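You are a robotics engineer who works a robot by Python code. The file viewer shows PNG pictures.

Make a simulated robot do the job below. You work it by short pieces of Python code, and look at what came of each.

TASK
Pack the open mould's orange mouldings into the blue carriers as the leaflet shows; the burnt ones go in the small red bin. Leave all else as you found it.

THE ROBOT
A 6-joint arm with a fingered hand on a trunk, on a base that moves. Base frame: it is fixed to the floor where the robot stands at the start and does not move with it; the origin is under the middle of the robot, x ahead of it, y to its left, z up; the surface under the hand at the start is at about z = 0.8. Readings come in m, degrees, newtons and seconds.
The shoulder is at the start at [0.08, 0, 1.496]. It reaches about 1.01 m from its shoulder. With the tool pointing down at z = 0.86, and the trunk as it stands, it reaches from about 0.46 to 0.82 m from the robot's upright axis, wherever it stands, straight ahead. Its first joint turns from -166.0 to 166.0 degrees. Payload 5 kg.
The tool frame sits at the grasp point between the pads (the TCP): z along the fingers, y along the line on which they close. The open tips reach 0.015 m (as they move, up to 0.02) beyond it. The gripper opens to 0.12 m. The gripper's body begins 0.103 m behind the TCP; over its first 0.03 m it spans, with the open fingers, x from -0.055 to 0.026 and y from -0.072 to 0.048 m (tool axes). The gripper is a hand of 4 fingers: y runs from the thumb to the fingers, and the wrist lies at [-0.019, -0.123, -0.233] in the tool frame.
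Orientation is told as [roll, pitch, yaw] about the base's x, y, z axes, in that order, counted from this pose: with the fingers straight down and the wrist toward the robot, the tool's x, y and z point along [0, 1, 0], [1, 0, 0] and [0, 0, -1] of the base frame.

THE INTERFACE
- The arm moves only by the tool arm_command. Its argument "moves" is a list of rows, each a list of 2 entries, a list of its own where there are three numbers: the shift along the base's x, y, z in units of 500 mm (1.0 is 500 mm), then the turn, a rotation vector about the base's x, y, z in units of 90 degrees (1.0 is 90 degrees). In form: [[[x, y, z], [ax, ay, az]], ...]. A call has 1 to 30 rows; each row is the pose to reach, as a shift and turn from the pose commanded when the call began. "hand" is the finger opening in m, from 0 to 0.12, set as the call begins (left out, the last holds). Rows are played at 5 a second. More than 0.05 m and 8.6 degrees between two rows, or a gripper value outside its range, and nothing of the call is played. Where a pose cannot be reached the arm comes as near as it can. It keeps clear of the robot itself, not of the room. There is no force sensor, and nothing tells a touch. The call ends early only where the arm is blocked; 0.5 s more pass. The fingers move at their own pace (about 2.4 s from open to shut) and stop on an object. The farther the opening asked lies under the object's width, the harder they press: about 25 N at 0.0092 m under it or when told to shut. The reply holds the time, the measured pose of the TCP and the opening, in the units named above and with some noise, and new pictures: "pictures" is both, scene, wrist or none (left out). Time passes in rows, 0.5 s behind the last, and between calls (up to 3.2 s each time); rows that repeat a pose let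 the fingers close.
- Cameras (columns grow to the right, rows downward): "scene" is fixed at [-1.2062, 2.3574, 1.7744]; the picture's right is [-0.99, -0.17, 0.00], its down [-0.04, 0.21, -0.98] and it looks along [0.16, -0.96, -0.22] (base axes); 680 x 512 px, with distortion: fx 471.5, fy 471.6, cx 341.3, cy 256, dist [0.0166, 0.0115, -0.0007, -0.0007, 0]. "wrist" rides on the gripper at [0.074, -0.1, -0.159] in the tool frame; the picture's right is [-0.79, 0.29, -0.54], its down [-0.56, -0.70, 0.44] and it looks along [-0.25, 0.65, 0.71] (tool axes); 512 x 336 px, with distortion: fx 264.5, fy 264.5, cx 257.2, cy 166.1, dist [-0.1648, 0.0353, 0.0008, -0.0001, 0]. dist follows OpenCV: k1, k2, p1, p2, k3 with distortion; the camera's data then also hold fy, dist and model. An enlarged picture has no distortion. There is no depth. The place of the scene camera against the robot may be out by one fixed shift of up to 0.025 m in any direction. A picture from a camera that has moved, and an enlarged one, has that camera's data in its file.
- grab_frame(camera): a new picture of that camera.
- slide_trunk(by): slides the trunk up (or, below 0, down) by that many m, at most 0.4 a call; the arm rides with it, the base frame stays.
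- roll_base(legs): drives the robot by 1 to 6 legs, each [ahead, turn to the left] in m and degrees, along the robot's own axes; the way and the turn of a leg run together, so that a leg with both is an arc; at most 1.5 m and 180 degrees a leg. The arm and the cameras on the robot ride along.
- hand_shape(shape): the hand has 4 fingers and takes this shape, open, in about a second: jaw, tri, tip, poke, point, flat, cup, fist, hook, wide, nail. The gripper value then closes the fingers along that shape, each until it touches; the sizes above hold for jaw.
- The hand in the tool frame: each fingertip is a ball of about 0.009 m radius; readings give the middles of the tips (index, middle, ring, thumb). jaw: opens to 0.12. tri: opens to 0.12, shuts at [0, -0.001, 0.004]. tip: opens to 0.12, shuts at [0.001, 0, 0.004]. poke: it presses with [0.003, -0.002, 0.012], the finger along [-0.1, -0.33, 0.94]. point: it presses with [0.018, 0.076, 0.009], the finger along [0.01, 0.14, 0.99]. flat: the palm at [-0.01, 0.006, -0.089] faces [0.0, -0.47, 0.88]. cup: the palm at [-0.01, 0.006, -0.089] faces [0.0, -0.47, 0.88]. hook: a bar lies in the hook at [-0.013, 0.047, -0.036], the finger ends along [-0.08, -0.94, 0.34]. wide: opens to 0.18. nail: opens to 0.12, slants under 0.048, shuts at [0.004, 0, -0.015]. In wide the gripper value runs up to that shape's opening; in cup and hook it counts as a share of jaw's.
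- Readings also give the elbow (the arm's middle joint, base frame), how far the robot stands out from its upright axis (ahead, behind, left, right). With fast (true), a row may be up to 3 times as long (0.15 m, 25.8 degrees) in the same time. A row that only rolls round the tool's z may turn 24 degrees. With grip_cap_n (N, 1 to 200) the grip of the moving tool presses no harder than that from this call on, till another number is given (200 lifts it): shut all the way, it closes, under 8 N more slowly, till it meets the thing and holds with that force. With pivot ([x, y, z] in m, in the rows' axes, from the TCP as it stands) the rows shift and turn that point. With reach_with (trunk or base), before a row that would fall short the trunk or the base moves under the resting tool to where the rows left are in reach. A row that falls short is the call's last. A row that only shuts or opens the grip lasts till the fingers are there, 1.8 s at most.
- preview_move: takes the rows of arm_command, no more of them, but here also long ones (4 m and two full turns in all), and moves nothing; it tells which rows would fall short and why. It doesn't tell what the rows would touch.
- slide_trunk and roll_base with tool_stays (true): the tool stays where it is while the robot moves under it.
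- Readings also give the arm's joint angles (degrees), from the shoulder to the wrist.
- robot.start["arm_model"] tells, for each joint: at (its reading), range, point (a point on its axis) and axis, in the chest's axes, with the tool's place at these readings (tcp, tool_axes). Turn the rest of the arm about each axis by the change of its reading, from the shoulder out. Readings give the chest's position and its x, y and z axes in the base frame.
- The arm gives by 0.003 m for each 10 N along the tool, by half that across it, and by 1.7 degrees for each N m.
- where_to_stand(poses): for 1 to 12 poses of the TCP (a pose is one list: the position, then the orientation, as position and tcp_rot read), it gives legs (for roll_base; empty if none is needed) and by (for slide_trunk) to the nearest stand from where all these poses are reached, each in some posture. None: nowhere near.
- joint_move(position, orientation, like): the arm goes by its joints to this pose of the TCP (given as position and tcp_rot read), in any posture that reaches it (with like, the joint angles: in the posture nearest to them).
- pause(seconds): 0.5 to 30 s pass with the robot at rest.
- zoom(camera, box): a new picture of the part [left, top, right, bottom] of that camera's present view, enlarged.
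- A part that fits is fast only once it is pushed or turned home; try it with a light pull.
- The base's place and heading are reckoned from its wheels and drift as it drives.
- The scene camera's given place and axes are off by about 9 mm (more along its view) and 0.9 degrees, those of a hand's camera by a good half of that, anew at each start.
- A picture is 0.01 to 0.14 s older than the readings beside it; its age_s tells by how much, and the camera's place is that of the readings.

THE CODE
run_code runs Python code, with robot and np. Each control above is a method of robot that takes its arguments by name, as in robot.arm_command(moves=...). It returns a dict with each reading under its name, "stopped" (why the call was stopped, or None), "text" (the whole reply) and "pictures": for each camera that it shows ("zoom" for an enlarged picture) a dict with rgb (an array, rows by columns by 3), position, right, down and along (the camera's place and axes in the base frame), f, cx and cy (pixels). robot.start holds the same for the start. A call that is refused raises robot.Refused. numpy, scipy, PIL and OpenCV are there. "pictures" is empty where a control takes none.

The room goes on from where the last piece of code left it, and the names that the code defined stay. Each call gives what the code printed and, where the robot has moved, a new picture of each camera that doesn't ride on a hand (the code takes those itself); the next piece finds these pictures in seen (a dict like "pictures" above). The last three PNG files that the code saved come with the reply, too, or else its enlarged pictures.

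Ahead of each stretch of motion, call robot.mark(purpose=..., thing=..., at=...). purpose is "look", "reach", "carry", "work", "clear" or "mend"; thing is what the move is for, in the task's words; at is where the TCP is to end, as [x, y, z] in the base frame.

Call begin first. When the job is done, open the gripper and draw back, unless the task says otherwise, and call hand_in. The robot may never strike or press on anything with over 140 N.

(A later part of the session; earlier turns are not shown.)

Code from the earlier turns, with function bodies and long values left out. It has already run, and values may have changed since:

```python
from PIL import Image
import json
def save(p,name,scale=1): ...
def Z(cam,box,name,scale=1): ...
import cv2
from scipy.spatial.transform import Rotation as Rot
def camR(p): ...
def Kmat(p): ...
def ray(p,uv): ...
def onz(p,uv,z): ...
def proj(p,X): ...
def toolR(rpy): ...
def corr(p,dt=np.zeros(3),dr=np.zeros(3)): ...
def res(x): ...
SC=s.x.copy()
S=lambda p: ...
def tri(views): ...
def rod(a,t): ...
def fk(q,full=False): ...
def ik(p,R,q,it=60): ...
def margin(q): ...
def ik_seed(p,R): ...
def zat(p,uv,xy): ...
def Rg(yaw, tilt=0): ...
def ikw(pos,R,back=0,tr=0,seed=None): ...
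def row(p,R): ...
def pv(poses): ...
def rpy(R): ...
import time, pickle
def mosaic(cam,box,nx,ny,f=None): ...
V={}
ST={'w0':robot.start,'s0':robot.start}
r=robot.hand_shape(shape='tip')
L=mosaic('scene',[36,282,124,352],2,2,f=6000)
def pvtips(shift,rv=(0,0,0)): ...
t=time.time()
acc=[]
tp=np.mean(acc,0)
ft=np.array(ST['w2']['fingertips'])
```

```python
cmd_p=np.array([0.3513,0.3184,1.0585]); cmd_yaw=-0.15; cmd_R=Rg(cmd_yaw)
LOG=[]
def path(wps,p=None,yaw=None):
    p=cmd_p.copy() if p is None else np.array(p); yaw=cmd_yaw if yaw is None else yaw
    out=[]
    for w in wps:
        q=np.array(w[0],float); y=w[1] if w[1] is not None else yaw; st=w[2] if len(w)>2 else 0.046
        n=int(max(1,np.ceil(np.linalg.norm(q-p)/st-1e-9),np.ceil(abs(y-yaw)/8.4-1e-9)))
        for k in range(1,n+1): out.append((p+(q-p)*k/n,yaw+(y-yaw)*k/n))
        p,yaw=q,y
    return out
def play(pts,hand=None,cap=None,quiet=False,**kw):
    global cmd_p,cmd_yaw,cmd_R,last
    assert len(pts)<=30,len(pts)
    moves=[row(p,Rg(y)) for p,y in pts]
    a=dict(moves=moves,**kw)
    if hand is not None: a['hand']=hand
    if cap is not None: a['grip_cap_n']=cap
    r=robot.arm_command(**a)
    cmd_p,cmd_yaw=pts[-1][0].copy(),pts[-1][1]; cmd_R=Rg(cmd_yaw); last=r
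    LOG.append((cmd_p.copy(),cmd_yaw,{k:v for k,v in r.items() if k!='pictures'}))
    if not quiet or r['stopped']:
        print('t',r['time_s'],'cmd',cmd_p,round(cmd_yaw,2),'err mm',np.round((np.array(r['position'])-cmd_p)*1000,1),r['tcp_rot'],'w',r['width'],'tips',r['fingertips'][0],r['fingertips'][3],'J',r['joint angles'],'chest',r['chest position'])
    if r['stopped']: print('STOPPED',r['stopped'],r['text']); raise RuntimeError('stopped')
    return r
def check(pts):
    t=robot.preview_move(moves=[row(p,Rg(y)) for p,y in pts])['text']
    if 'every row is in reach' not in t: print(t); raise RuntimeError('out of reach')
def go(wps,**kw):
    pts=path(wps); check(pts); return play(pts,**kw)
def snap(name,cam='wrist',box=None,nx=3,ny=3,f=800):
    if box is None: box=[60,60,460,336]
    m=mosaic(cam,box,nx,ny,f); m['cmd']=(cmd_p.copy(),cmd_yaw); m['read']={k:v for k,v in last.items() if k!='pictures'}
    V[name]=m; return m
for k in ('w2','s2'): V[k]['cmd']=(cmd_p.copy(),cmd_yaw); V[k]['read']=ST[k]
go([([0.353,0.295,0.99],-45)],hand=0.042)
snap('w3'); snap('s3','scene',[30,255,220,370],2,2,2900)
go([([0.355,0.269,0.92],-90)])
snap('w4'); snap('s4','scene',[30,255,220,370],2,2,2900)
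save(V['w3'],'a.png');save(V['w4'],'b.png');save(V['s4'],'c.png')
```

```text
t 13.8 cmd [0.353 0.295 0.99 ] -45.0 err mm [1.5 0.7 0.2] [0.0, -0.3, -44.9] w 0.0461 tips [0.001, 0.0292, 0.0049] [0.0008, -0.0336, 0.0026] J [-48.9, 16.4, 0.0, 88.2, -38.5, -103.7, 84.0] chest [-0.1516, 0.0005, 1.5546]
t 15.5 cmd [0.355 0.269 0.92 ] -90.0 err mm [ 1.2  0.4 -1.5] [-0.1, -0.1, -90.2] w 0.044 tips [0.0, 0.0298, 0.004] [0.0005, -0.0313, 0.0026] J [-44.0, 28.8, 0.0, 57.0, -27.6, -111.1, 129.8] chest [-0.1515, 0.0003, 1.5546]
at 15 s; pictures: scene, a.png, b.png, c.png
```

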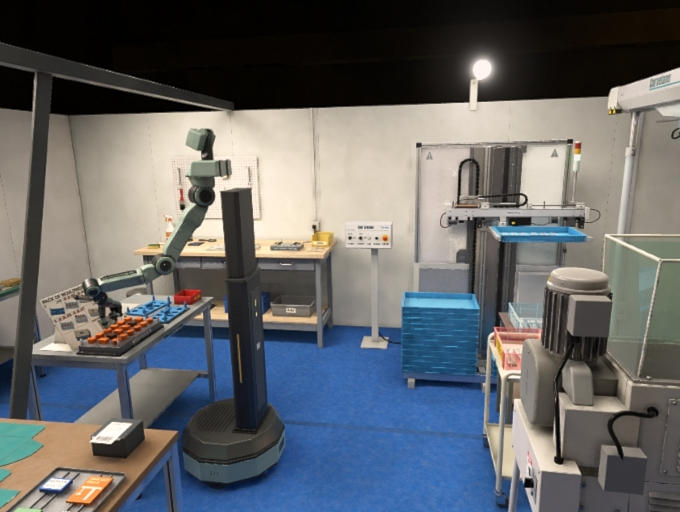

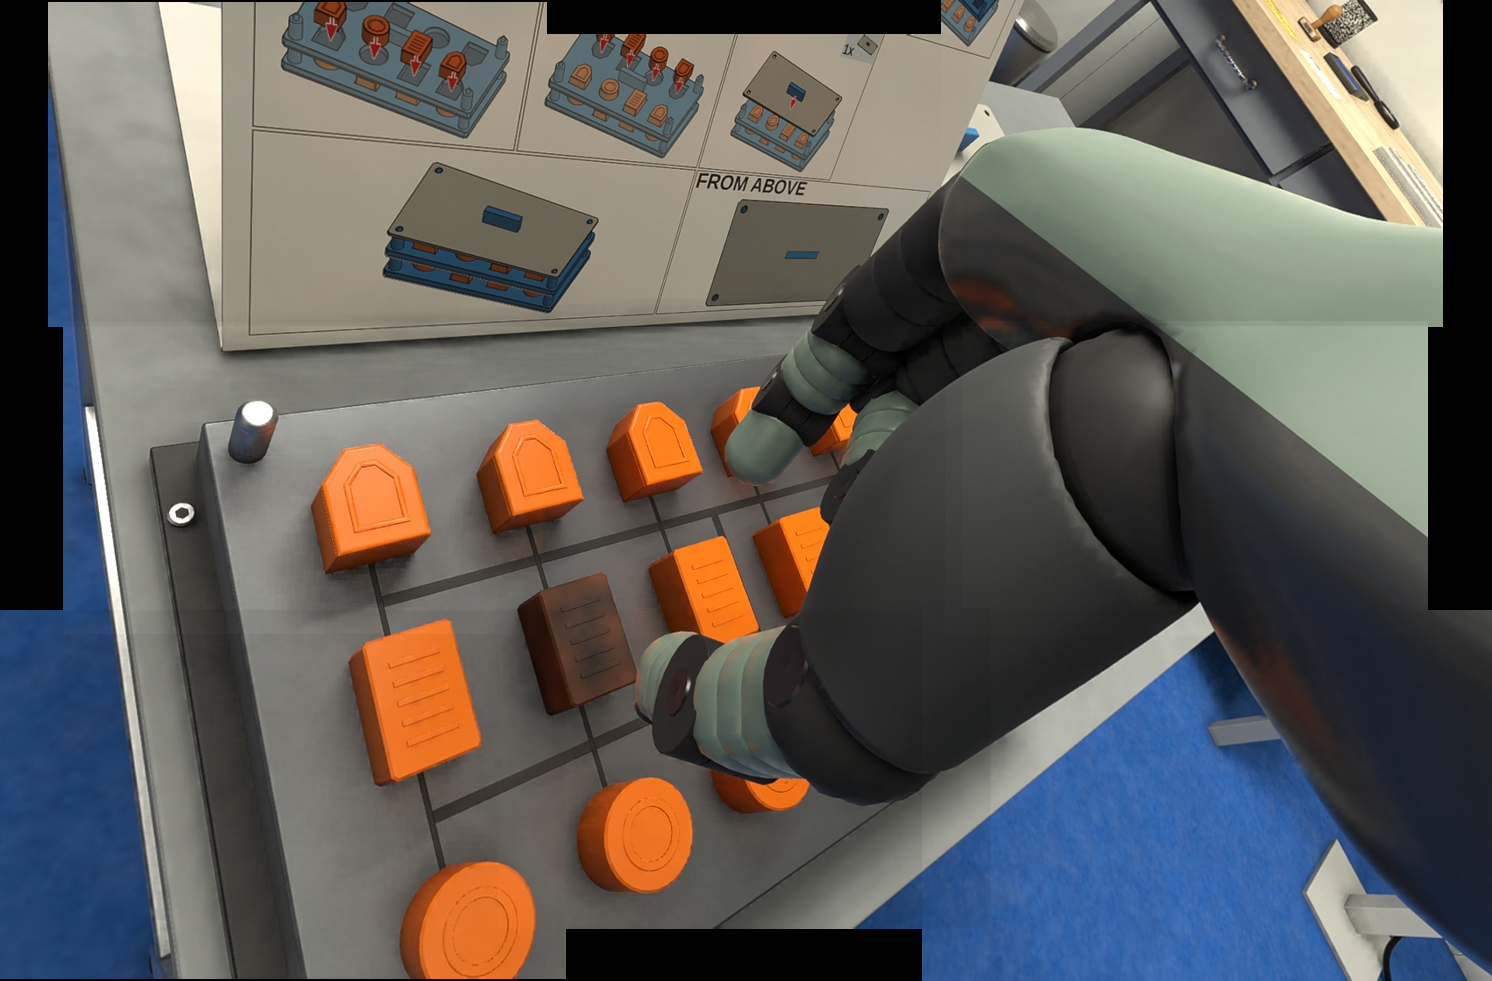

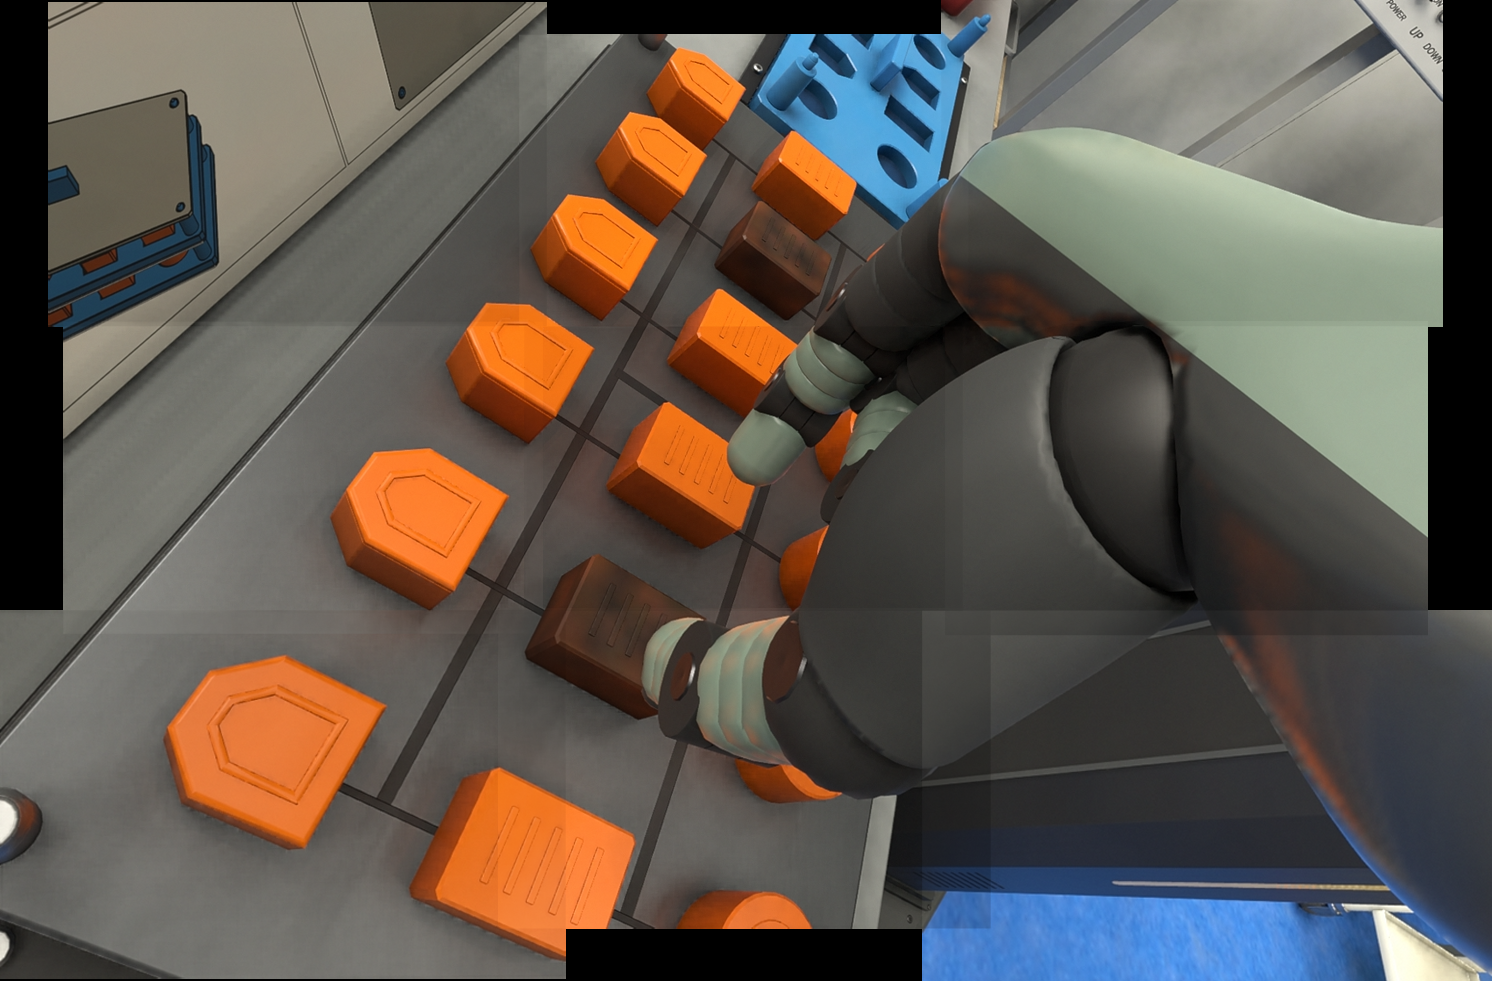

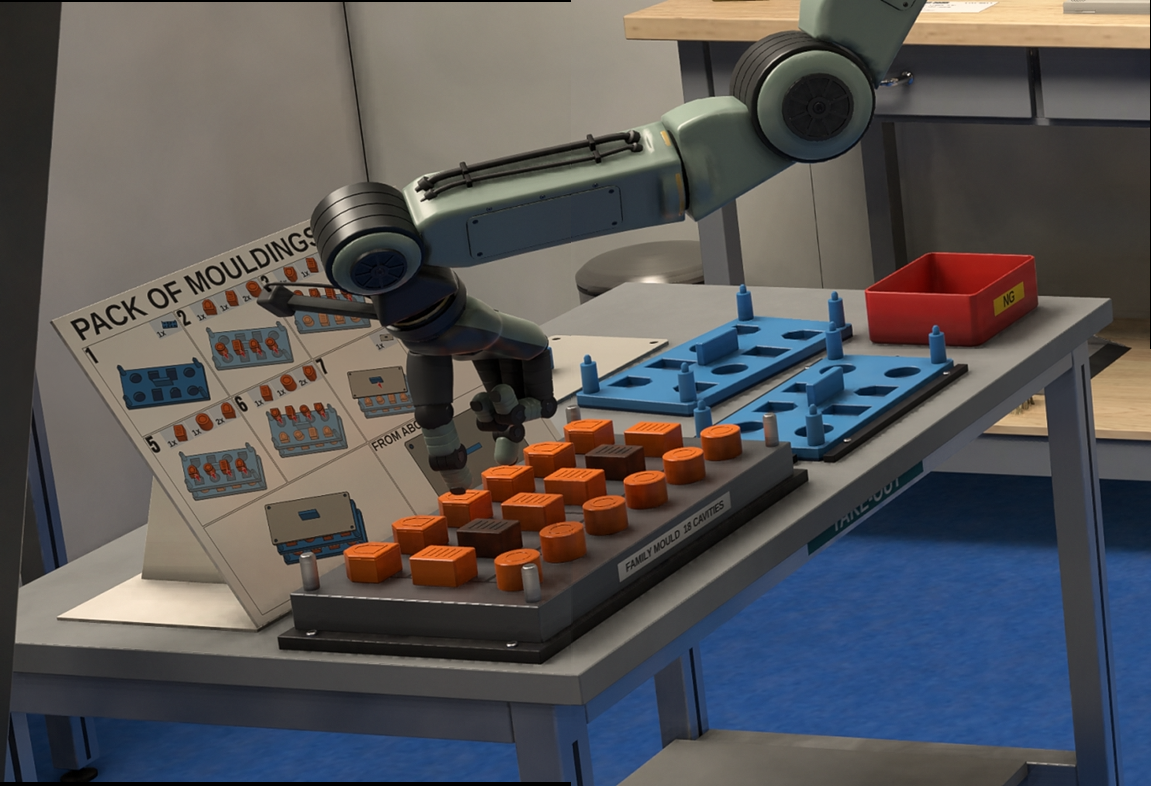

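```python
src=r'''
from scipy.ndimage import map_coordinates, gaussian_filter1d
from scipy.spatial import ConvexHull
def rz(a): 
    c,s=np.cos(a),np.sin(a); return np.array([[c,-s,0],[s,c,0],[0,0,1.]])
def rv(v):
    t=np.linalg.norm(v)
    return np.eye(3) if t<1e-12 else rod(np.array(v)/t,t)
def inset(poly,d):
    # convex ccw polygon, inset by d
    e=np.roll(poly,-1,0)-poly; e/=np.linalg.norm(e,axis=1,keepdims=True)
    n=np.c_[-e[:,1],e[:,0]]; m=np.roll(n,1,0)
    return poly+d*(n+m)/(1+(n*m).sum(1))[:,None]
NC=40
def outline(kind,P):
    if kind=='O':
        a=np.arange(NC)*2*np.pi/NC; return P['Or']*np.c_[np.cos(a),np.sin(a)]
    if kind=='R':
        l,w,c=P['Rl']/2,P['Rw']/2,P['Rc']
        return np.array([[l,-w+c],[l,w-c],[l-c,w],[-l+c,w],[-l,w-c],[-l,-w+c],[-l+c,-w],[l-c,-w]])
    l,w=P['Dl']/2,P['Dw']/2
    return np.array([[l,-P['Dn']/2],[l,P['Dn']/2],[l-P['Ds'],w],[-l,w],[-l,-w],[l-P['Ds'],-w]])
def partverts(kind,P,h):
    # origin: middle of the top face
    o=outline(kind,P); c=P['ch']; n=len(o)
    return np.r_[np.c_[inset(o,c),np.zeros(n)],np.c_[o,np.full(n,-c)],np.c_[o,np.full(n,-h)]]
def pj(cam,X):
    o,R,f,cx,cy=cam; c=(X-o)@R
    return c[:,:2]/c[:,2:3]*f+np.array([cx,cy])
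def chan(v,name):
    key='_'+name
    if key not in v:
        im=v['rgb'].astype(np.float32); s=im.sum(2)+30
        if name=='or': a=(im[...,0]-im[...,2])/s
        if name=='bl': a=(im[...,2]-im[...,0])/s
        if name=='gr': a=(im[...,1]-im[...,0])/s
        if name=='lum': a=np.log(s/3)
        if name=='oc': a=(im[...,0]-im[...,2])/255
        v[key]=cv2.GaussianBlur(a,(0,0),0.7)
    return v[key]
def sil_samples(X,cam,step=6):
    uv=pj(cam,X); h=ConvexHull(uv).vertices; S=[]
    for a,b in zip(h,np.roll(h,-1)):
        L=np.linalg.norm(uv[b]-uv[a])
        if L<1.5: continue
        n=max(1,int(L/step))
        for k in range(n): S.append((a,b,(k+.5)/n))
    S=np.array(S); return S[:,0].astype(int),S[:,1].astype(int),S[:,2]
def samp_uv(X,cam,S):
    a,b,t=S[:3]; A=pj(cam,X[a]);B=pj(cam,X[b]); d=B-A; d/=np.linalg.norm(d,axis=1,keepdims=True)+1e-12
    return A+(B-A)*t[:,None],np.c_[d[:,1],-d[:,0]]
def profile(img,uv,n,rad):
    s=np.arange(-rad,rad+.01,0.5); pts=uv[:,None,:]+s[None,:,None]*n[:,None,:]
    return s,map_coordinates(img,[pts[...,1],pts[...,0]],order=1,mode='constant',cval=np.nan)
def find_edge(v,ch,uv,n,rad,thr,sign=-1,inmin=None,outmax=None):
    s,pr=profile(chan(v,ch),uv,n,rad+4)
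    g=sign*np.gradient(pr,0.5,axis=1); g=np.nan_to_num(g); g[:,:8]=0; g[:,-8:]=0
    k=np.clip(g.argmax(1),8,len(s)-9); i=np.arange(len(k))
    y0,y1,y2=g[i,k-1],g[i,k],g[i,k+1]
    d=s[k]+0.5*np.clip(0.5*(y0-y2)/(y0-2*y1+y2-1e-9),-1,1)
    ok=(y1>thr)&np.isfinite(pr).all(1)&(np.abs(d)<rad-0.3)
    if inmin is not None: ok&=pr[i,k-7]>inmin
    if outmax is not None: ok&=pr[i,k+7]<outmax
    e=uv+d[:,None]*n
    _,bk=profile(v['rgb'].max(2).astype(np.float32),e,n,5); ok&=np.nan_to_num(bk).min(1)>2
    return e,ok
def hand_mask(v):
    return v.get('mask',None)
HE_t=np.array([0.074,-0.1,-0.159])
'''
exec(src)
# nominal mount from the readings
Rs=[];ts=[]
for k in ['w2','w3','w4']:
    v=V[k];Rt=toolR(v['read']['tcp_rot'])
    ts.append(Rt.T@(np.array(v['position'])-v['read']['position']));Rs.append(Rt.T@camR(v))
print(ts); HE_R=Rot.from_matrix(Rs).mean().as_matrix(); HE_t=np.mean(ts,0); print(HE_R,HE_t)
V['w0']['cmd']=(np.array([0.5025,0.3194,0.9985]),-0.05); V['w1']['cmd']=(np.array([0.3513,0.3184,0.9985]),-0.15)
P=dict(Or=0.017,Rl=0.040,Rw=0.028,Rc=0.0015,Dl=0.036,Dw=0.032,Dn=0.012,Ds=0.0105,ch=0.001,
       mx=0.354,my=0.180,mth=0.0,mz=0.865,hm=0.022,xO=-0.066,xD=0.063,py=0.061)
for i in range(6): P['he%d'%i]=0.; P['sc%d'%i]=SC[i]
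P['scf']=0.
def getcam(name,P):
    v=V[name]
    if v['cam']=='scene':
        return (np.array(v['position'])+[P['sc0'],P['sc1'],P['sc2']],rv([P['sc3'],P['sc4'],P['sc5']])@camR(v),v['f']*(1+P['scf']),v['cx'],v['cy'])
    p,Rt=gettool(name,P)
    return (p+Rt@(HE_t+[P['he0'],P['he1'],P['he2']]),Rt@rv([P['he3'],P['he4'],P['he5']])@HE_R,v['f'],v['cx'],v['cy'])
def gettool(name,P):
    p,y=V[name]['cmd']; d=np.array([P.get('%s_%d'%(name,i),0.) for i in range(6)])
    return p+d[:3],rv(d[3:])@Rg(y)
def mould_pose(kind,j,P):
    x={'O':P['xO'],'R':0,'D':P['xD']}[kind]; k='%s%d'%(kind,j)
    c=np.array([P['mx'],P['my'],P['mz']])+rz(P['mth'])@np.array([x+P.get(k+'x',0),(j-2.5)*P['py']+P.get(k+'y',0),P.get(k+'z',0)])
    return c,P['mth']+P.get(k+'t',0)
def mould_part(kind,j,P):
    c,t=mould_pose(kind,j,P); return partverts(kind,P,P['hm'])@rz(t).T+c
def overlay(name,objs,P,fn,crop=None,scale=1,obs=None):
    im=V[name]['rgb'].copy(); cam=getcam(name,P)
    if scale!=1: im=cv2.resize(im,None,fx=scale,fy=scale,interpolation=cv2.INTER_CUBIC)
    tf=lambda uv:(uv+0.5)*scale-0.5
    for X,hull in objs:
        if (((X-cam[0])@cam[1])[:,2]<0.02).any(): continue
        uv=pj(cam,X)
        if hull: uv=uv[ConvexHull(uv).vertices]
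        cv2.polylines(im,[np.round(tf(uv)*16).astype(np.int32)],True,(0,255,0),1,cv2.LINE_AA,4)
    if obs is not None:
        for e in obs: cv2.circle(im,tuple(np.round(tf(e)*16).astype(int).tolist()),16,(255,0,255),-1,cv2.LINE_AA,4)
    if crop is not None: im=im[int(crop[1]*scale):int(crop[3]*scale),int(crop[0]*scale):int(crop[2]*scale)]
    Image.fromarray(im).save(fn)
allm=lambda P:[(mould_part(k,j,P),True) for k in 'ORD' for j in range(6)]
overlay('w2',allm(P),P,'a.png');overlay('w3',allm(P),P,'b.png');overlay('w4',allm(P),P,'c.png')
```

```text
[array([ 0.0724, -0.1   , -0.1583]), array([ 0.0716, -0.1002, -0.159 ]), array([ 0.0724, -0.1001, -0.1598])]
[[-0.789  -0.5604 -0.252 ]
 [ 0.2884 -0.6999  0.6534]
 [-0.5425  0.4429  0.7138]] [ 0.0721 -0.1001 -0.159 ]
at 15 s; pictures: a.png, b.png, c.png
```

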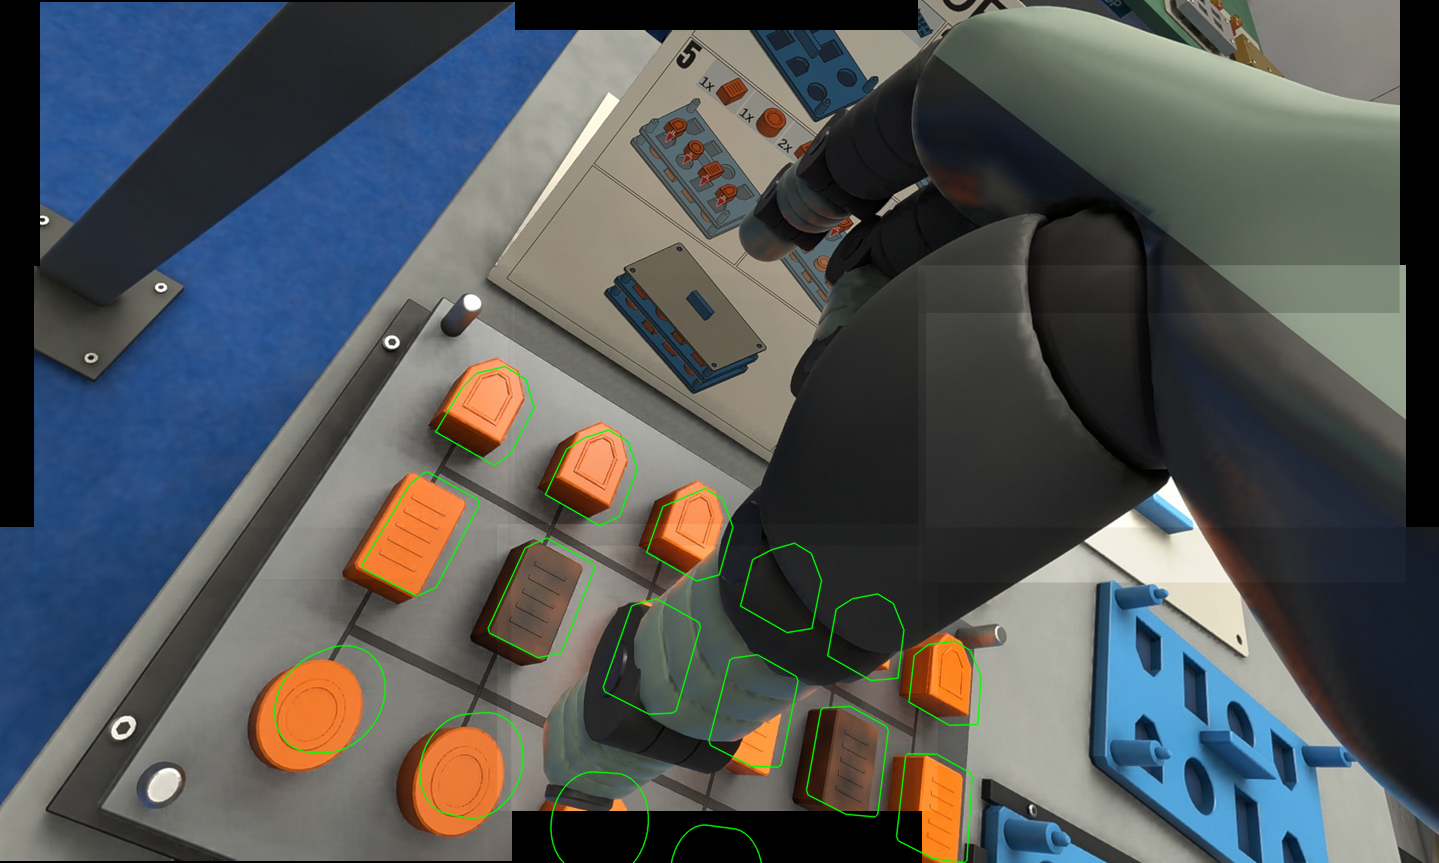

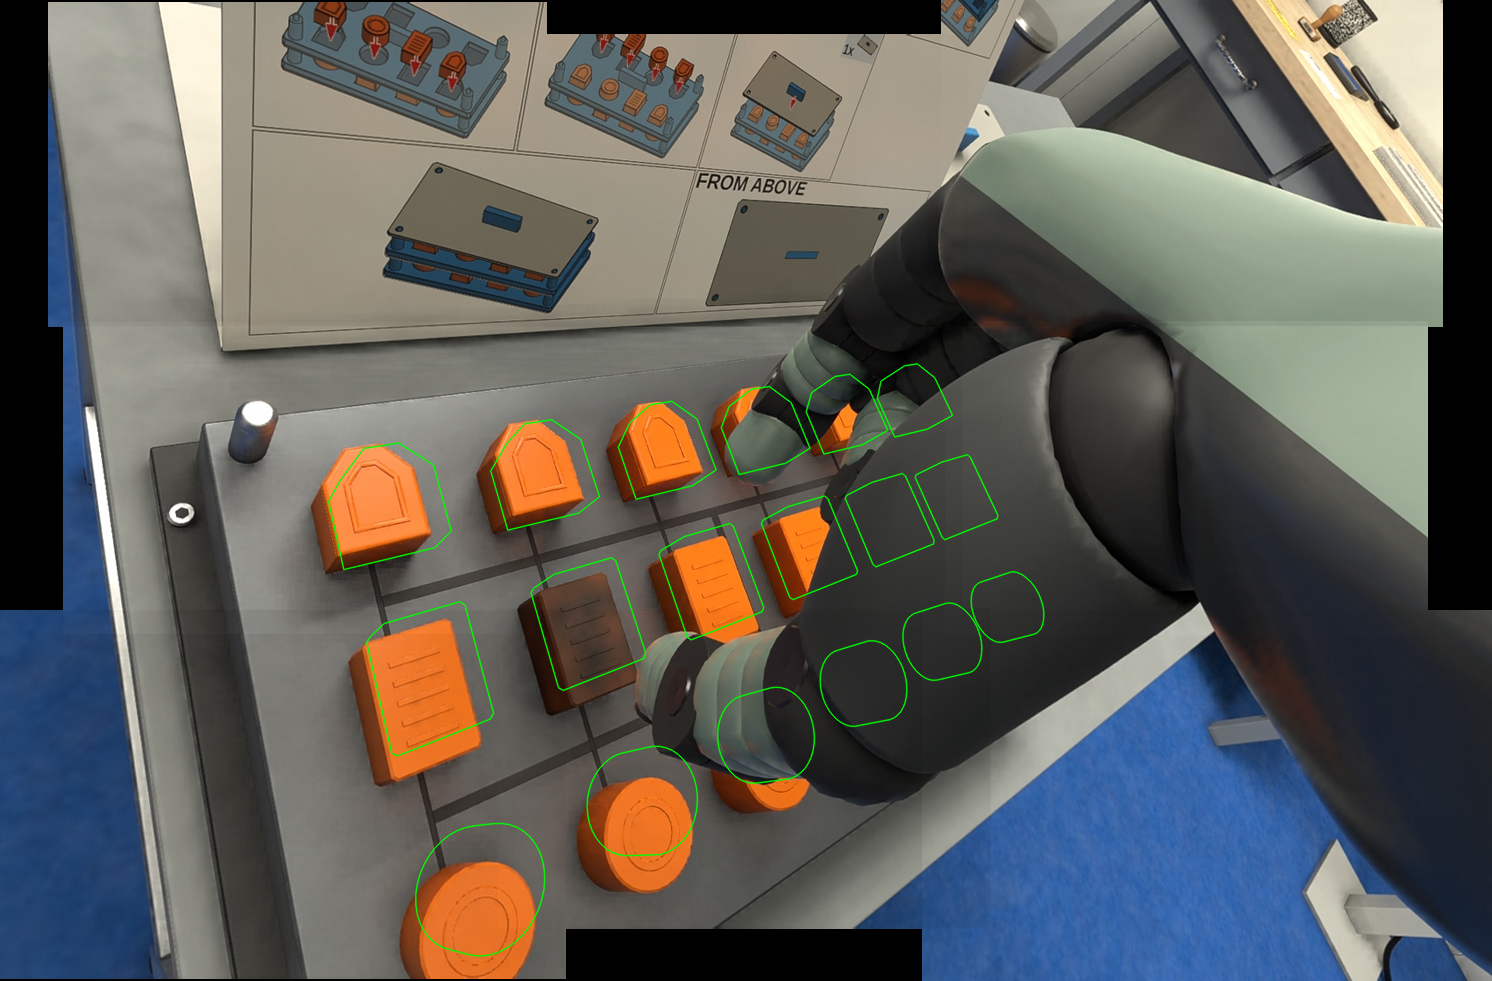

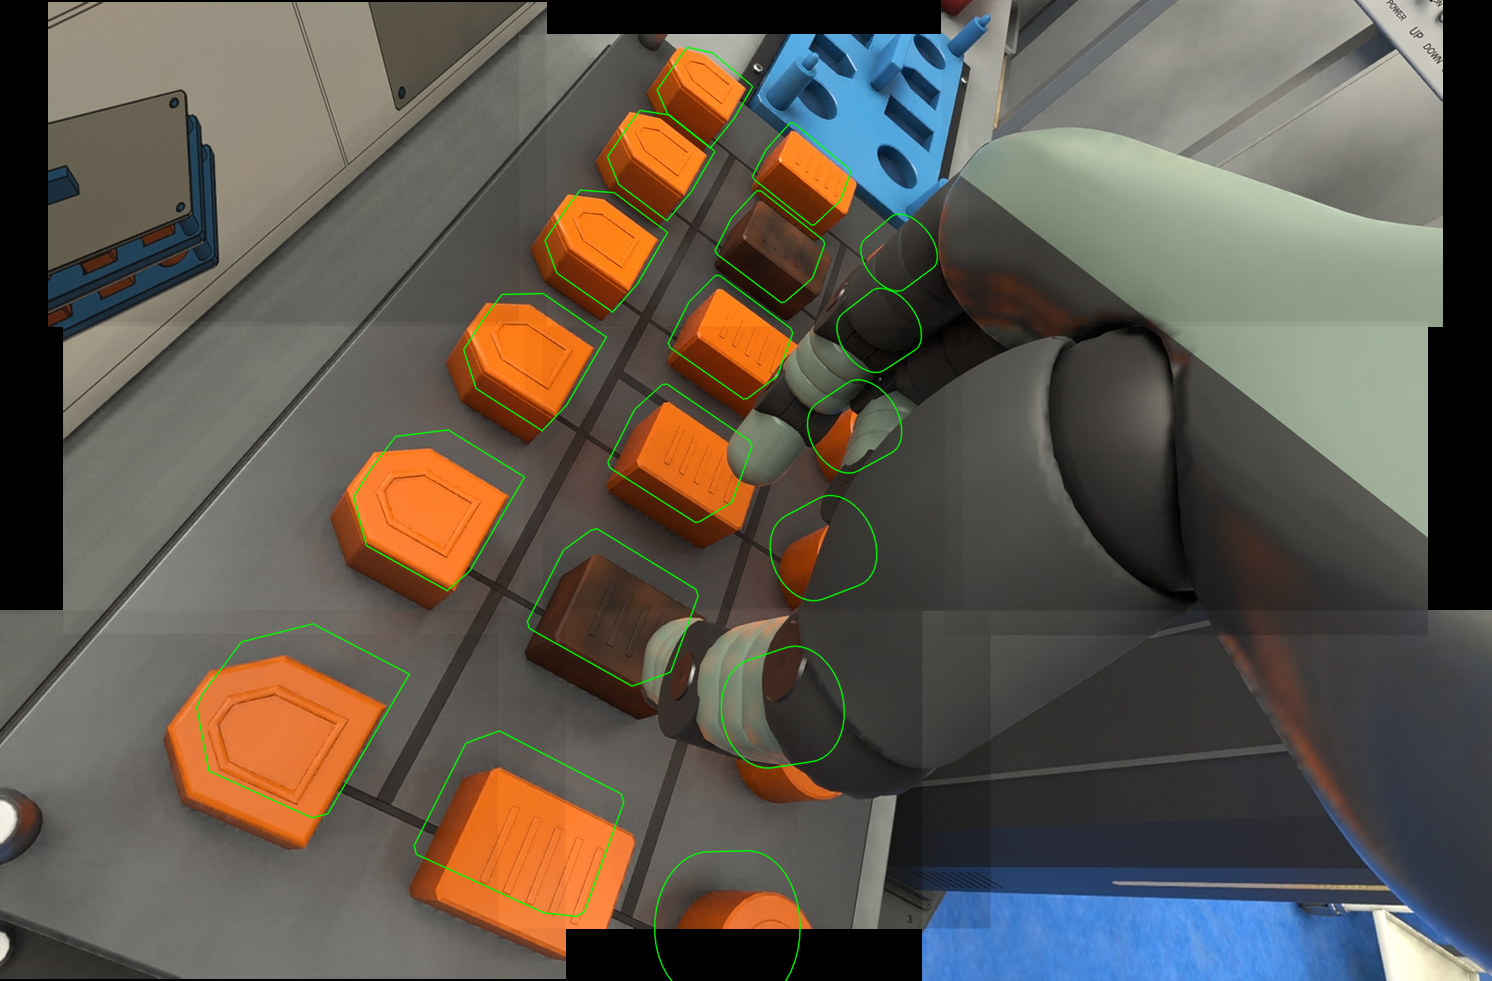

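```python
src2=r'''
def normpoly(v,pts): return (np.array(pts,float)-[v['cx'],v['cy']])/v['f']
def inmask(v,uv,pad=4):
    m=v.get('mask')
    if m is None: return np.zeros(len(uv),bool)
    poly=(m*v['f']+[v['cx'],v['cy']]).astype(np.float32)
    return np.array([cv2.pointPolygonTest(poly,(float(a),float(b)),True)>-pad for a,b in uv],bool)
def in_hull(huv,uv,pad=0):
    eq=ConvexHull(huv).equations
    return (uv@eq[:,:2].T+eq[:,2]).max(1)<pad
def solve(P,free,obs,pri,extra=None,it=4,c=1.0,verbose=False):
    # obs: list of dict(view,geo,S,e,w); pri: name->(mean,sigma)
    P=dict(P)
    for k in free: P.setdefault(k,0.)
    def res(P):
        cams={};geos={};out=[]
        for o in obs:
            if o['view'] not in cams: cams[o['view']]=getcam(o['view'],P)
            g=o['geo']
            if id(g) not in geos: geos[id(g)]=g(P)
            uv,n=samp_uv(geos[id(g)],cams[o['view']],o['S'])
            out.append(((o['e']-uv)*n).sum(1))
        return np.concatenate(out) if out else np.zeros(0)
    def res2(P):
        a=[(P[k]-pri[k][0])/pri[k][1] for k in free if k in pri]
        return np.r_[a,extra(P)] if extra else np.array(a)
    w0=np.concatenate([np.full(len(o['e']),o.get('w',0.4)) for o in obs]) if obs else np.zeros(0)
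    for _ in range(it):
        r=res(P);r2=res2(P);J=[];J2=[]
        for k in free:
            Q=dict(P);Q[k]+=1e-6;J.append((res(Q)-r)/1e-6);J2.append((res2(Q)-r2)/1e-6)
        J=np.array(J).T;J2=np.array(J2).T.reshape(len(r2),len(free))
        dx=np.zeros(len(free))
        for __ in range(6):
            rr=r+J@dx; w=w0/np.sqrt(1+(rr/c)**2)
            A=np.r_[J*w[:,None],J2];b=np.r_[r*w,r2]
            H=A.T@A+1e-3*np.eye(len(free));dx=-np.linalg.solve(H,A.T@b)
        for k,d in zip(free,dx): P[k]+=d
        if np.abs(dx).max()<2e-6: break
    r=res(P); sd=dict(zip(free,np.sqrt(np.diag(np.linalg.inv(H)))))
    i=0
    for o in obs: o['r']=r[i:i+len(o['e'])]; i+=len(o['e'])
    return P,sd
def report(obs):
    for vn in dict.fromkeys(o['view'] for o in obs):
        r=np.concatenate([o['r'] for o in obs if o['view']==vn]); print('  ',vn,'n',len(r),'med',round(float(np.median(np.abs(r))),2),'mean',round(float(np.mean(np.clip(r,-2,2))),2),'in1.5',round(float((np.abs(r)<1.5).mean()),2))
BURNT=[('R',1),('R',4)]
MG={(k,j):(lambda P,k=k,j=j:mould_part(k,j,P)) for k in 'ORD' for j in range(6)}
def visible(X,cam,v):
    c=(X-cam[0])@cam[1]
    if (c[:,2]<0.03).any(): return False
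    uv=pj(cam,X);h,w=v['rgb'].shape[:2]
    return uv[:,0].max()>0 and uv[:,0].min()<w and uv[:,1].max()>0 and uv[:,1].min()<h
def obs_parts(name,geos,P,rad,others=(),step=6,w=0.4):
    v=V[name];cam=getcam(name,P);out=[]
    Xs={k:g(P) for k,g in geos.items()}; Xs={k:X for k,X in Xs.items() if visible(X,cam,v)}
    H={k:pj(cam,X) for k,X in Xs.items()}
    OH=[pj(cam,X) for X in others if visible(X,cam,v)]
    for k,X in Xs.items():
        if k in BURNT: continue
        S=sil_samples(X,cam,step);uv,n=samp_uv(X,cam,S)
        e,ok=find_edge(v,'or',uv,n,rad,0.04,-1,inmin=0.25,outmax=0.25)
        ok&=~inmask(v,e)
        for k2,h in H.items():
            if k2!=k: ok&=~in_hull(h,uv,3)
        for h in OH: ok&=~in_hull(h,uv,3)
        if ok.sum()>2: out.append(dict(view=name,geo=geos[k],S=tuple(s[ok] for s in S),e=e[ok],w=w,key=k))
    return out
def vfree(names): return ['%s_%d'%(n,i) for n in names for i in range(6)]
def vpri(names,st=0.0005,sr=0.0015): return {'%s_%d'%(n,i):(0,st if i<3 else sr) for n in names for i in range(6)}
'''
exec(src2)
MASK_TIP=normpoly(V['w4'],[(725,455),(745,415),(785,360),(835,290),(940,190),(990,135),(1080,125),(1600,215),(1600,1100),(1400,900),(1260,720),(1195,610),(930,780),(870,802),(780,775),(665,738),(634,690),(645,640),(690,613),(790,612),(830,525),(820,500),(845,460),(852,410),(815,448),(775,487),(745,487)])
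MASK_OPEN=normpoly(V['w2'],[(715,220),(810,110),(945,20),(1040,0),(1600,100),(1600,950),(1350,770),(1170,490),(890,660),(750,720),(725,772),(670,765),(615,815),(545,815),(540,720),(590,660),(620,600),(650,600),(720,545),(730,505),(760,485),(790,390),(830,260),(760,265)])
for k in ('w3','w4'): V[k]['mask']=MASK_TIP
for k in ('w0','w1','w2'): V[k]['mask']=MASK_OPEN
wv=['w0','w1','w2','w3','w4']
pri={**vpri(wv),**vpri(['w0','w1'],0.002,0.003)}
for i in range(6): pri['he%d'%i]=(0,0.004 if i<3 else 0.008); pri['sc%d'%i]=(0,0.02 if i<3 else 0.015)
pri.update(ch=(0.001,0.0005),Rc=(0.0015,0.0005),scf=(0,0.003))
shape=['Or','Rl','Rw','Rc','Dl','Dw','Dn','Ds','ch','hm']; lay=['mx','my','mth','mz','xO','xD','py']
he=['he%d'%i for i in range(6)]; sc=['sc%d'%i for i in range(6)]
P1=dict(P);P1.update(my=0.185,mx=0.350,xD=0.068,xO=-0.068,mz=0.8635)
for rad,c,fr in [(25,6,lay+he),(15,4,lay+he),(8,2,lay+he+shape+vfree(wv)),(4,1,lay+he+shape+vfree(wv)),(3,0.8,lay+he+shape+vfree(wv))]:
    obs=sum([obs_parts(n,MG,P1,rad) for n in wv],[])
    P1,sd=solve(P1,fr,obs,pri,c=c,it=3); print(rad); report(obs)
print({k:(round(P1[k]*1000,2),round(sd[k]*1000,2)) for k in lay+he+shape})
for n in wv: print(n,np.array([P1['%s_%d'%(n,i)] for i in range(6)])*1000)
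for n,fn in (('w3','a.png'),('w4','b.png')): overlay(n,allm(P1),P1,fn,crop=(0,0,1000,980),obs=np.concatenate([o['e'] for o in obs if o['view']==n]))
overlay('s4',allm(P1),P1,'c.png',crop=(270,350,820,670),scale=2.5)
```

```text
25
   w0 n 95 med 1.81 mean -0.84 in1.5 0.38
   w1 n 362 med 1.57 mean 0.06 in1.5 0.49
   w2 n 323 med 0.65 mean 0.14 in1.5 0.72
   w3 n 414 med 1.83 mean 0.01 in1.5 0.41
   w4 n 675 med 1.35 mean 0.38 in1.5 0.54
15
   w0 n 96 med 1.86 mean -0.85 in1.5 0.38
   w1 n 367 med 1.62 mean 0.13 in1.5 0.49
   w2 n 322 med 0.59 mean 0.18 in1.5 0.73
   w3 n 423 med 1.82 mean 0.03 in1.5 0.42
   w4 n 688 med 1.32 mean 0.45 in1.5 0.54
8
   w0 n 100 med 0.11 mean 0.05 in1.5 1.0
   w1 n 369 med 0.23 mean -0.12 in1.5 0.99
   w2 n 326 med 0.17 mean -0.08 in1.5 1.0
   w3 n 418 med 0.18 mean -0.04 in1.5 0.99
   w4 n 688 med 0.21 mean 0.11 in1.5 1.0
4
   w0 n 105 med 0.1 mean 0.04 in1.5 1.0
   w1 n 371 med 0.2 mean -0.12 in1.5 1.0
   w2 n 329 med 0.2 mean -0.09 in1.5 1.0
   w3 n 428 med 0.16 mean -0.01 in1.5 0.99
   w4 n 688 med 0.21 mean 0.11 in1.5 1.0
3
   w0 n 105 med 0.1 mean 0.05 in1.5 1.0
   w1 n 373 med 0.21 mean -0.12 in1.5 1.0
   w2 n 330 med 0.2 mean -0.09 in1.5 1.0
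   w3 n 428 med 0.16 mean -0.0 in1.5 0.99
   w4 n 688 med 0.22 mean 0.11 in1.5 1.0
{'mx': (np.float64(351.51), np.float64(0.91)), 'my': (np.float64(188.29), np.float64(0.85)), 'mth': (np.float64(4.69), np.float64(6.79)), 'mz': (np.float64(871.03), np.float64(4.3)), 'xO': (np.float64(-68.06), np.float64(0.38)), 'xD': (np.float64(67.97), np.float64(0.39)), 'py': (np.float64(60.03), np.float64(0.34)), 'he0': (np.float64(1.33), np.float64(0.97)), 'he1': (np.float64(1.93), np.float64(0.95)), 'he2': (np.float64(0.06), np.float64(4.0)), 'he3': (np.float64(-2.31), np.float64(1.46)), 'he4': (np.float64(-4.2), np.float64(1.44)), 'he5': (np.float64(-2.07), np.float64(6.75)), 'Or': (np.float64(16.92), np.float64(0.1)), 'Rl': (np.float64(41.88), np.float64(0.27)), 'Rw': (np.float64(27.83), np.float64(0.19)), 'Rc': (np.float64(1.51), np.float64(0.2)), 'Dl': (np.float64(35.93), np.float64(0.23)), 'Dw': (np.float64(29.73), np.float64(0.2)), 'Dn': (np.float64(11.72), np.float64(0.35)), 'Ds': (np.float64(10.98), np.float64(0.22)), 'ch': (np.float64(0.83), np.float64(0.45)), 'hm': (np.float64(23.68), np.float64(0.48))}
w0 [-1.1023 -0.4066 -0.1277 -0.2474  0.3925 -0.3353]
w1 [-1.3413 -0.0104  0.6926 -0.4009  0.9405  1.1732]
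w2 [-0.1413 -0.0412 -0.031  -0.0994  0.6057  0.6877]
w3 [ 0.5738 -0.0525  0.2516 -0.1534 -1.041   0.8544]
w4 [-0.2797  0.1198 -0.2559 -0.1328  0.5422 -1.7173]
at 15 s; pictures: a.png, b.png, c.png
```

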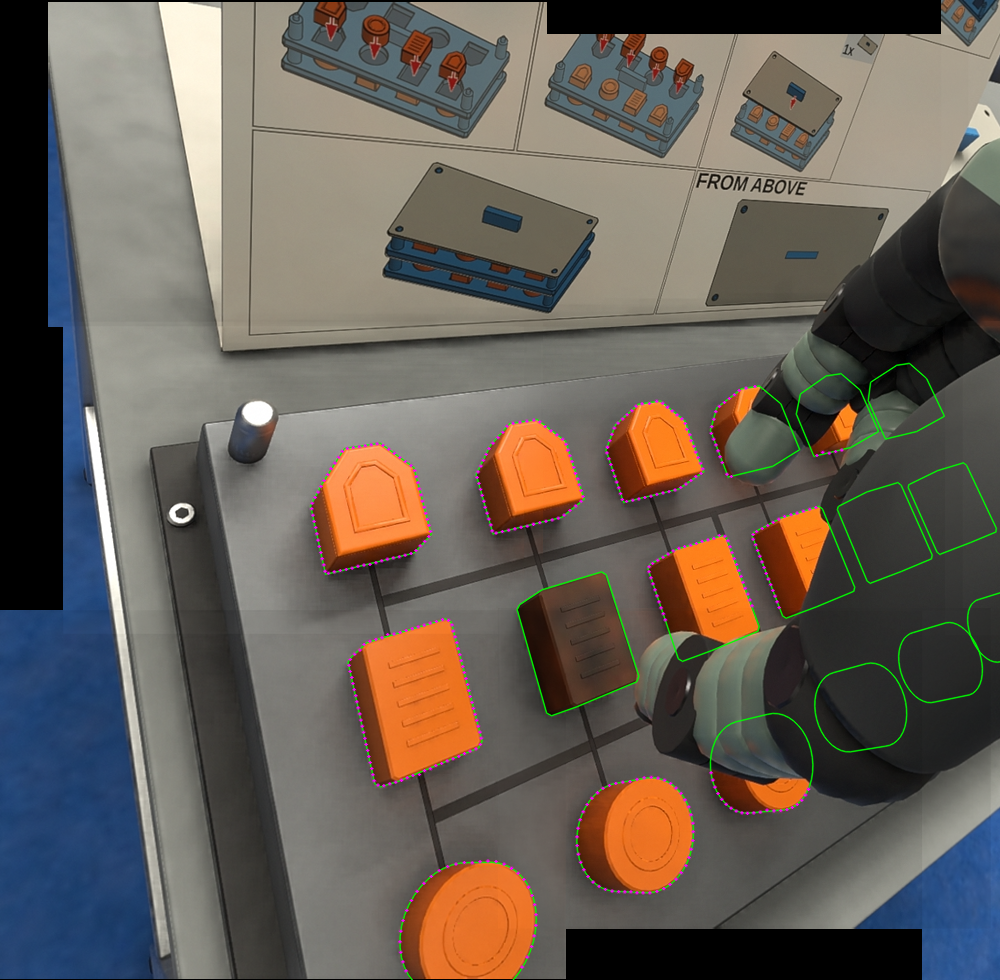

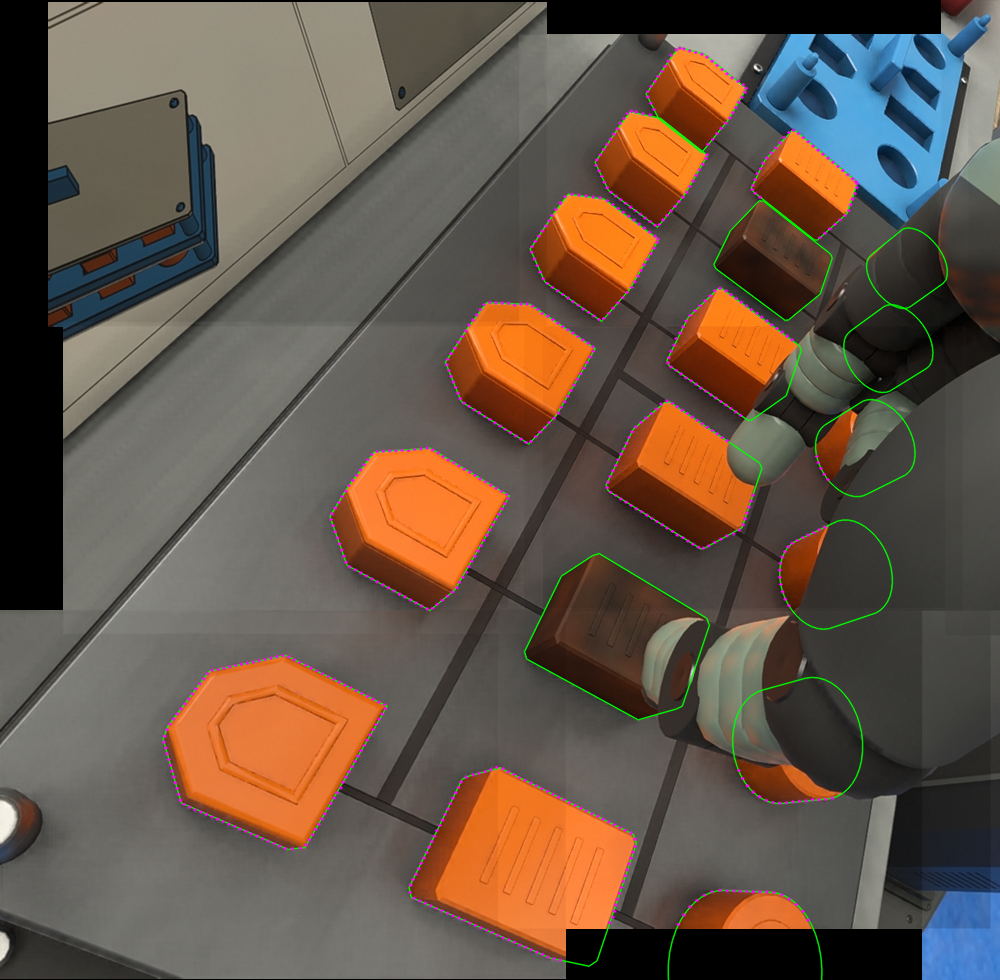

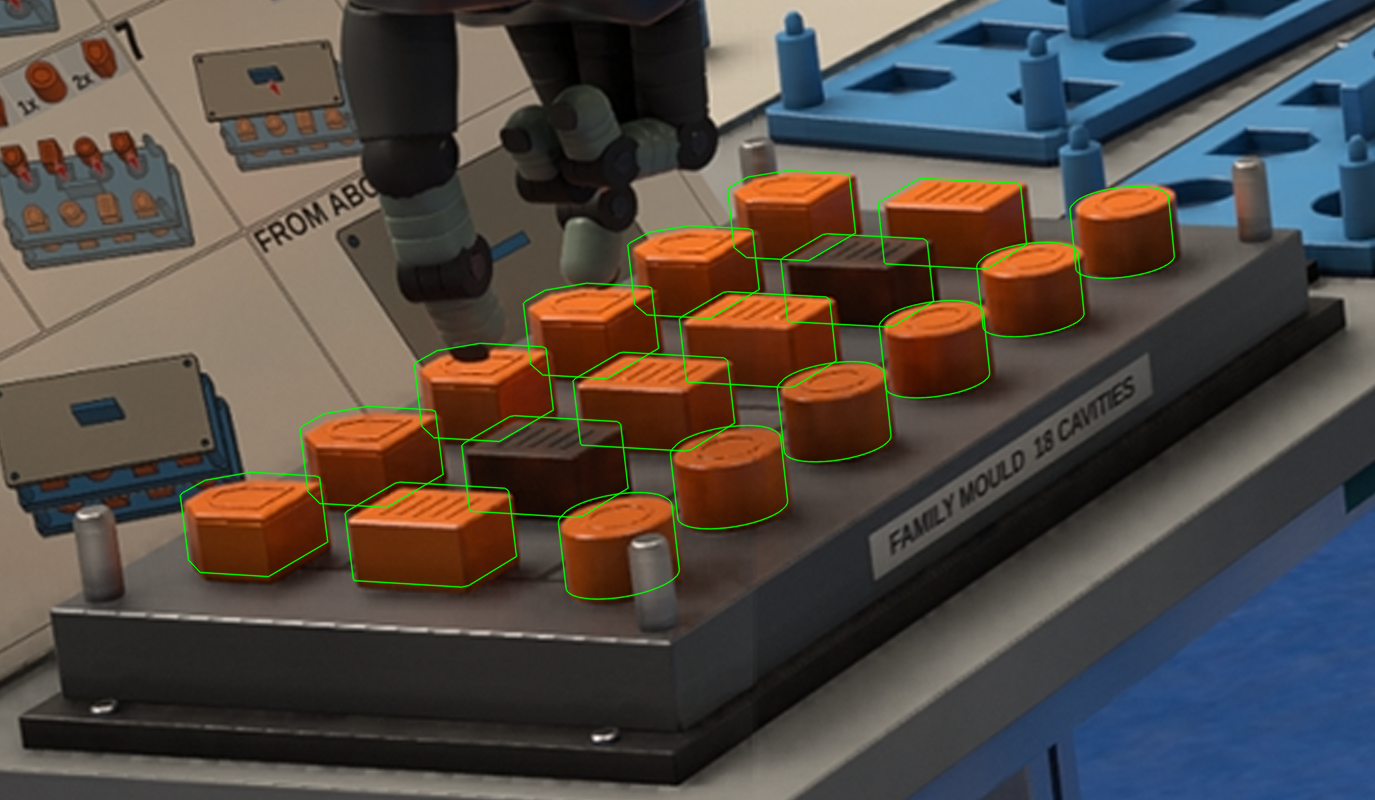

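```python
P1.update(py=0.060,xO=-0.068,xD=0.068)
lay=['mx','my','mth','mz']
for k in ('s0',): V[k]['cmd']=V['w0']['cmd']
for rad,c in [(5,2),(3,1),(3,0.8)]:
    obs=sum([obs_parts(n,MG,P1,rad) for n in wv+['s2']],[])
    P1,sd=solve(P1,lay+he+shape+sc+['scf']+vfree(wv),obs,pri,c=c,it=3)
report(obs)
print({k:(round(float(P1[k])*1000,2),round(float(sd[k])*1000,2)) for k in lay+he+shape+sc+['scf']})
def ballpts(c,cam,r=0.009):
    d=c-cam[0];d/=np.linalg.norm(d);a=np.cross(d,[0,0,1.]);a/=np.linalg.norm(a);b=np.cross(d,a)
    t=np.linspace(0,2*np.pi,40,endpoint=False);return c+r*(np.cos(t)[:,None]*a+np.sin(t)[:,None]*b)
def tipcrops(pairs,P,fn,size=300):
    ims=[]
    for vn,wn,idx in pairs:
        p,Rt=gettool(wn,P);ft=np.array(V[wn]['read']['fingertips'][idx]);c=p+Rt@ft;cam=getcam(vn,P)
        uv=pj(cam,c[None])[0];B=pj(cam,ballpts(c,cam));r=np.abs(B-uv).max()*2.2;s=size/(2*r)
        M=np.array([[s,0,size/2-s*uv[0]],[0,s,size/2-s*uv[1]]])
        im=cv2.warpAffine(V[vn]['rgb'],M,(size,size),flags=cv2.INTER_CUBIC)
        im=np.clip(255*(im/255.)**0.7,0,255).astype(np.uint8)
        cv2.polylines(im,[np.round((B@M[:,:2].T+M[:,2])*16).astype(np.int32)],True,(255,0,0),1,cv2.LINE_AA,4)
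        cv2.putText(im,'%s %d'%(vn,idx),(5,20),0,0.6,(255,255,0),1);ims.append(im)
    while len(ims)%4: ims.append(np.zeros_like(ims[0]))
    Image.fromarray(np.vstack([np.hstack(ims[i:i+4]) for i in range(0,len(ims),4)])).save(fn)
V['w0']['read']=ST['w0'];V['w1']['read']=ST['w1']
tipcrops([('w1','w1',0),('w2','w2',0),('w3','w3',0),('w4','w4',0),('w1','w1',3),('w1','w1',1),('w3','w3',3),('w4','w4',3),('s0','w0',0),('s2','w2',0),('s3','w3',0),('s4','w4',0),('s0','w0',3),('s2','w2',3),('s3','w3',3),('s4','w4',3)],P1,'a.png')
```

```text
w0 n 105 med 0.1 mean 0.05 in1.5 1.0
   w1 n 373 med 0.2 mean -0.13 in1.5 1.0
   w2 n 330 med 0.19 mean -0.08 in1.5 1.0
   w3 n 427 med 0.17 mean -0.0 in1.5 0.99
   w4 n 688 med 0.22 mean 0.11 in1.5 1.0
   s2 n 266 med 0.29 mean -0.07 in1.5 0.98
{'mx': (351.17, 0.76), 'my': (188.32, 0.53), 'mth': (2.0, 5.08), 'mz': (871.29, 3.98), 'he0': (1.48, 0.69), 'he1': (2.2, 0.77), 'he2': (-0.09, 3.93), 'he3': (-2.25, 1.43), 'he4': (-4.17, 1.36), 'he5': (0.54, 5.08), 'Or': (16.91, 0.05), 'Rl': (41.88, 0.14), 'Rw': (27.81, 0.12), 'Rc': (1.52, 0.2), 'Dl': (35.93, 0.1), 'Dw': (29.71, 0.11), 'Dn': (11.64, 0.33), 'Ds': (10.99, 0.21), 'ch': (0.82, 0.41), 'hm': (23.69, 0.39), 'sc0': (-8.06, 12.22), 'sc1': (-8.29, 9.71), 'sc2': (-3.78, 8.83), 'sc3': (3.17, 1.97), 'sc4': (-19.09, 3.3), 'sc5': (-3.67, 5.09), 'scf': (0.01, 2.9)}
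at 15 s; pictures: a.png
```

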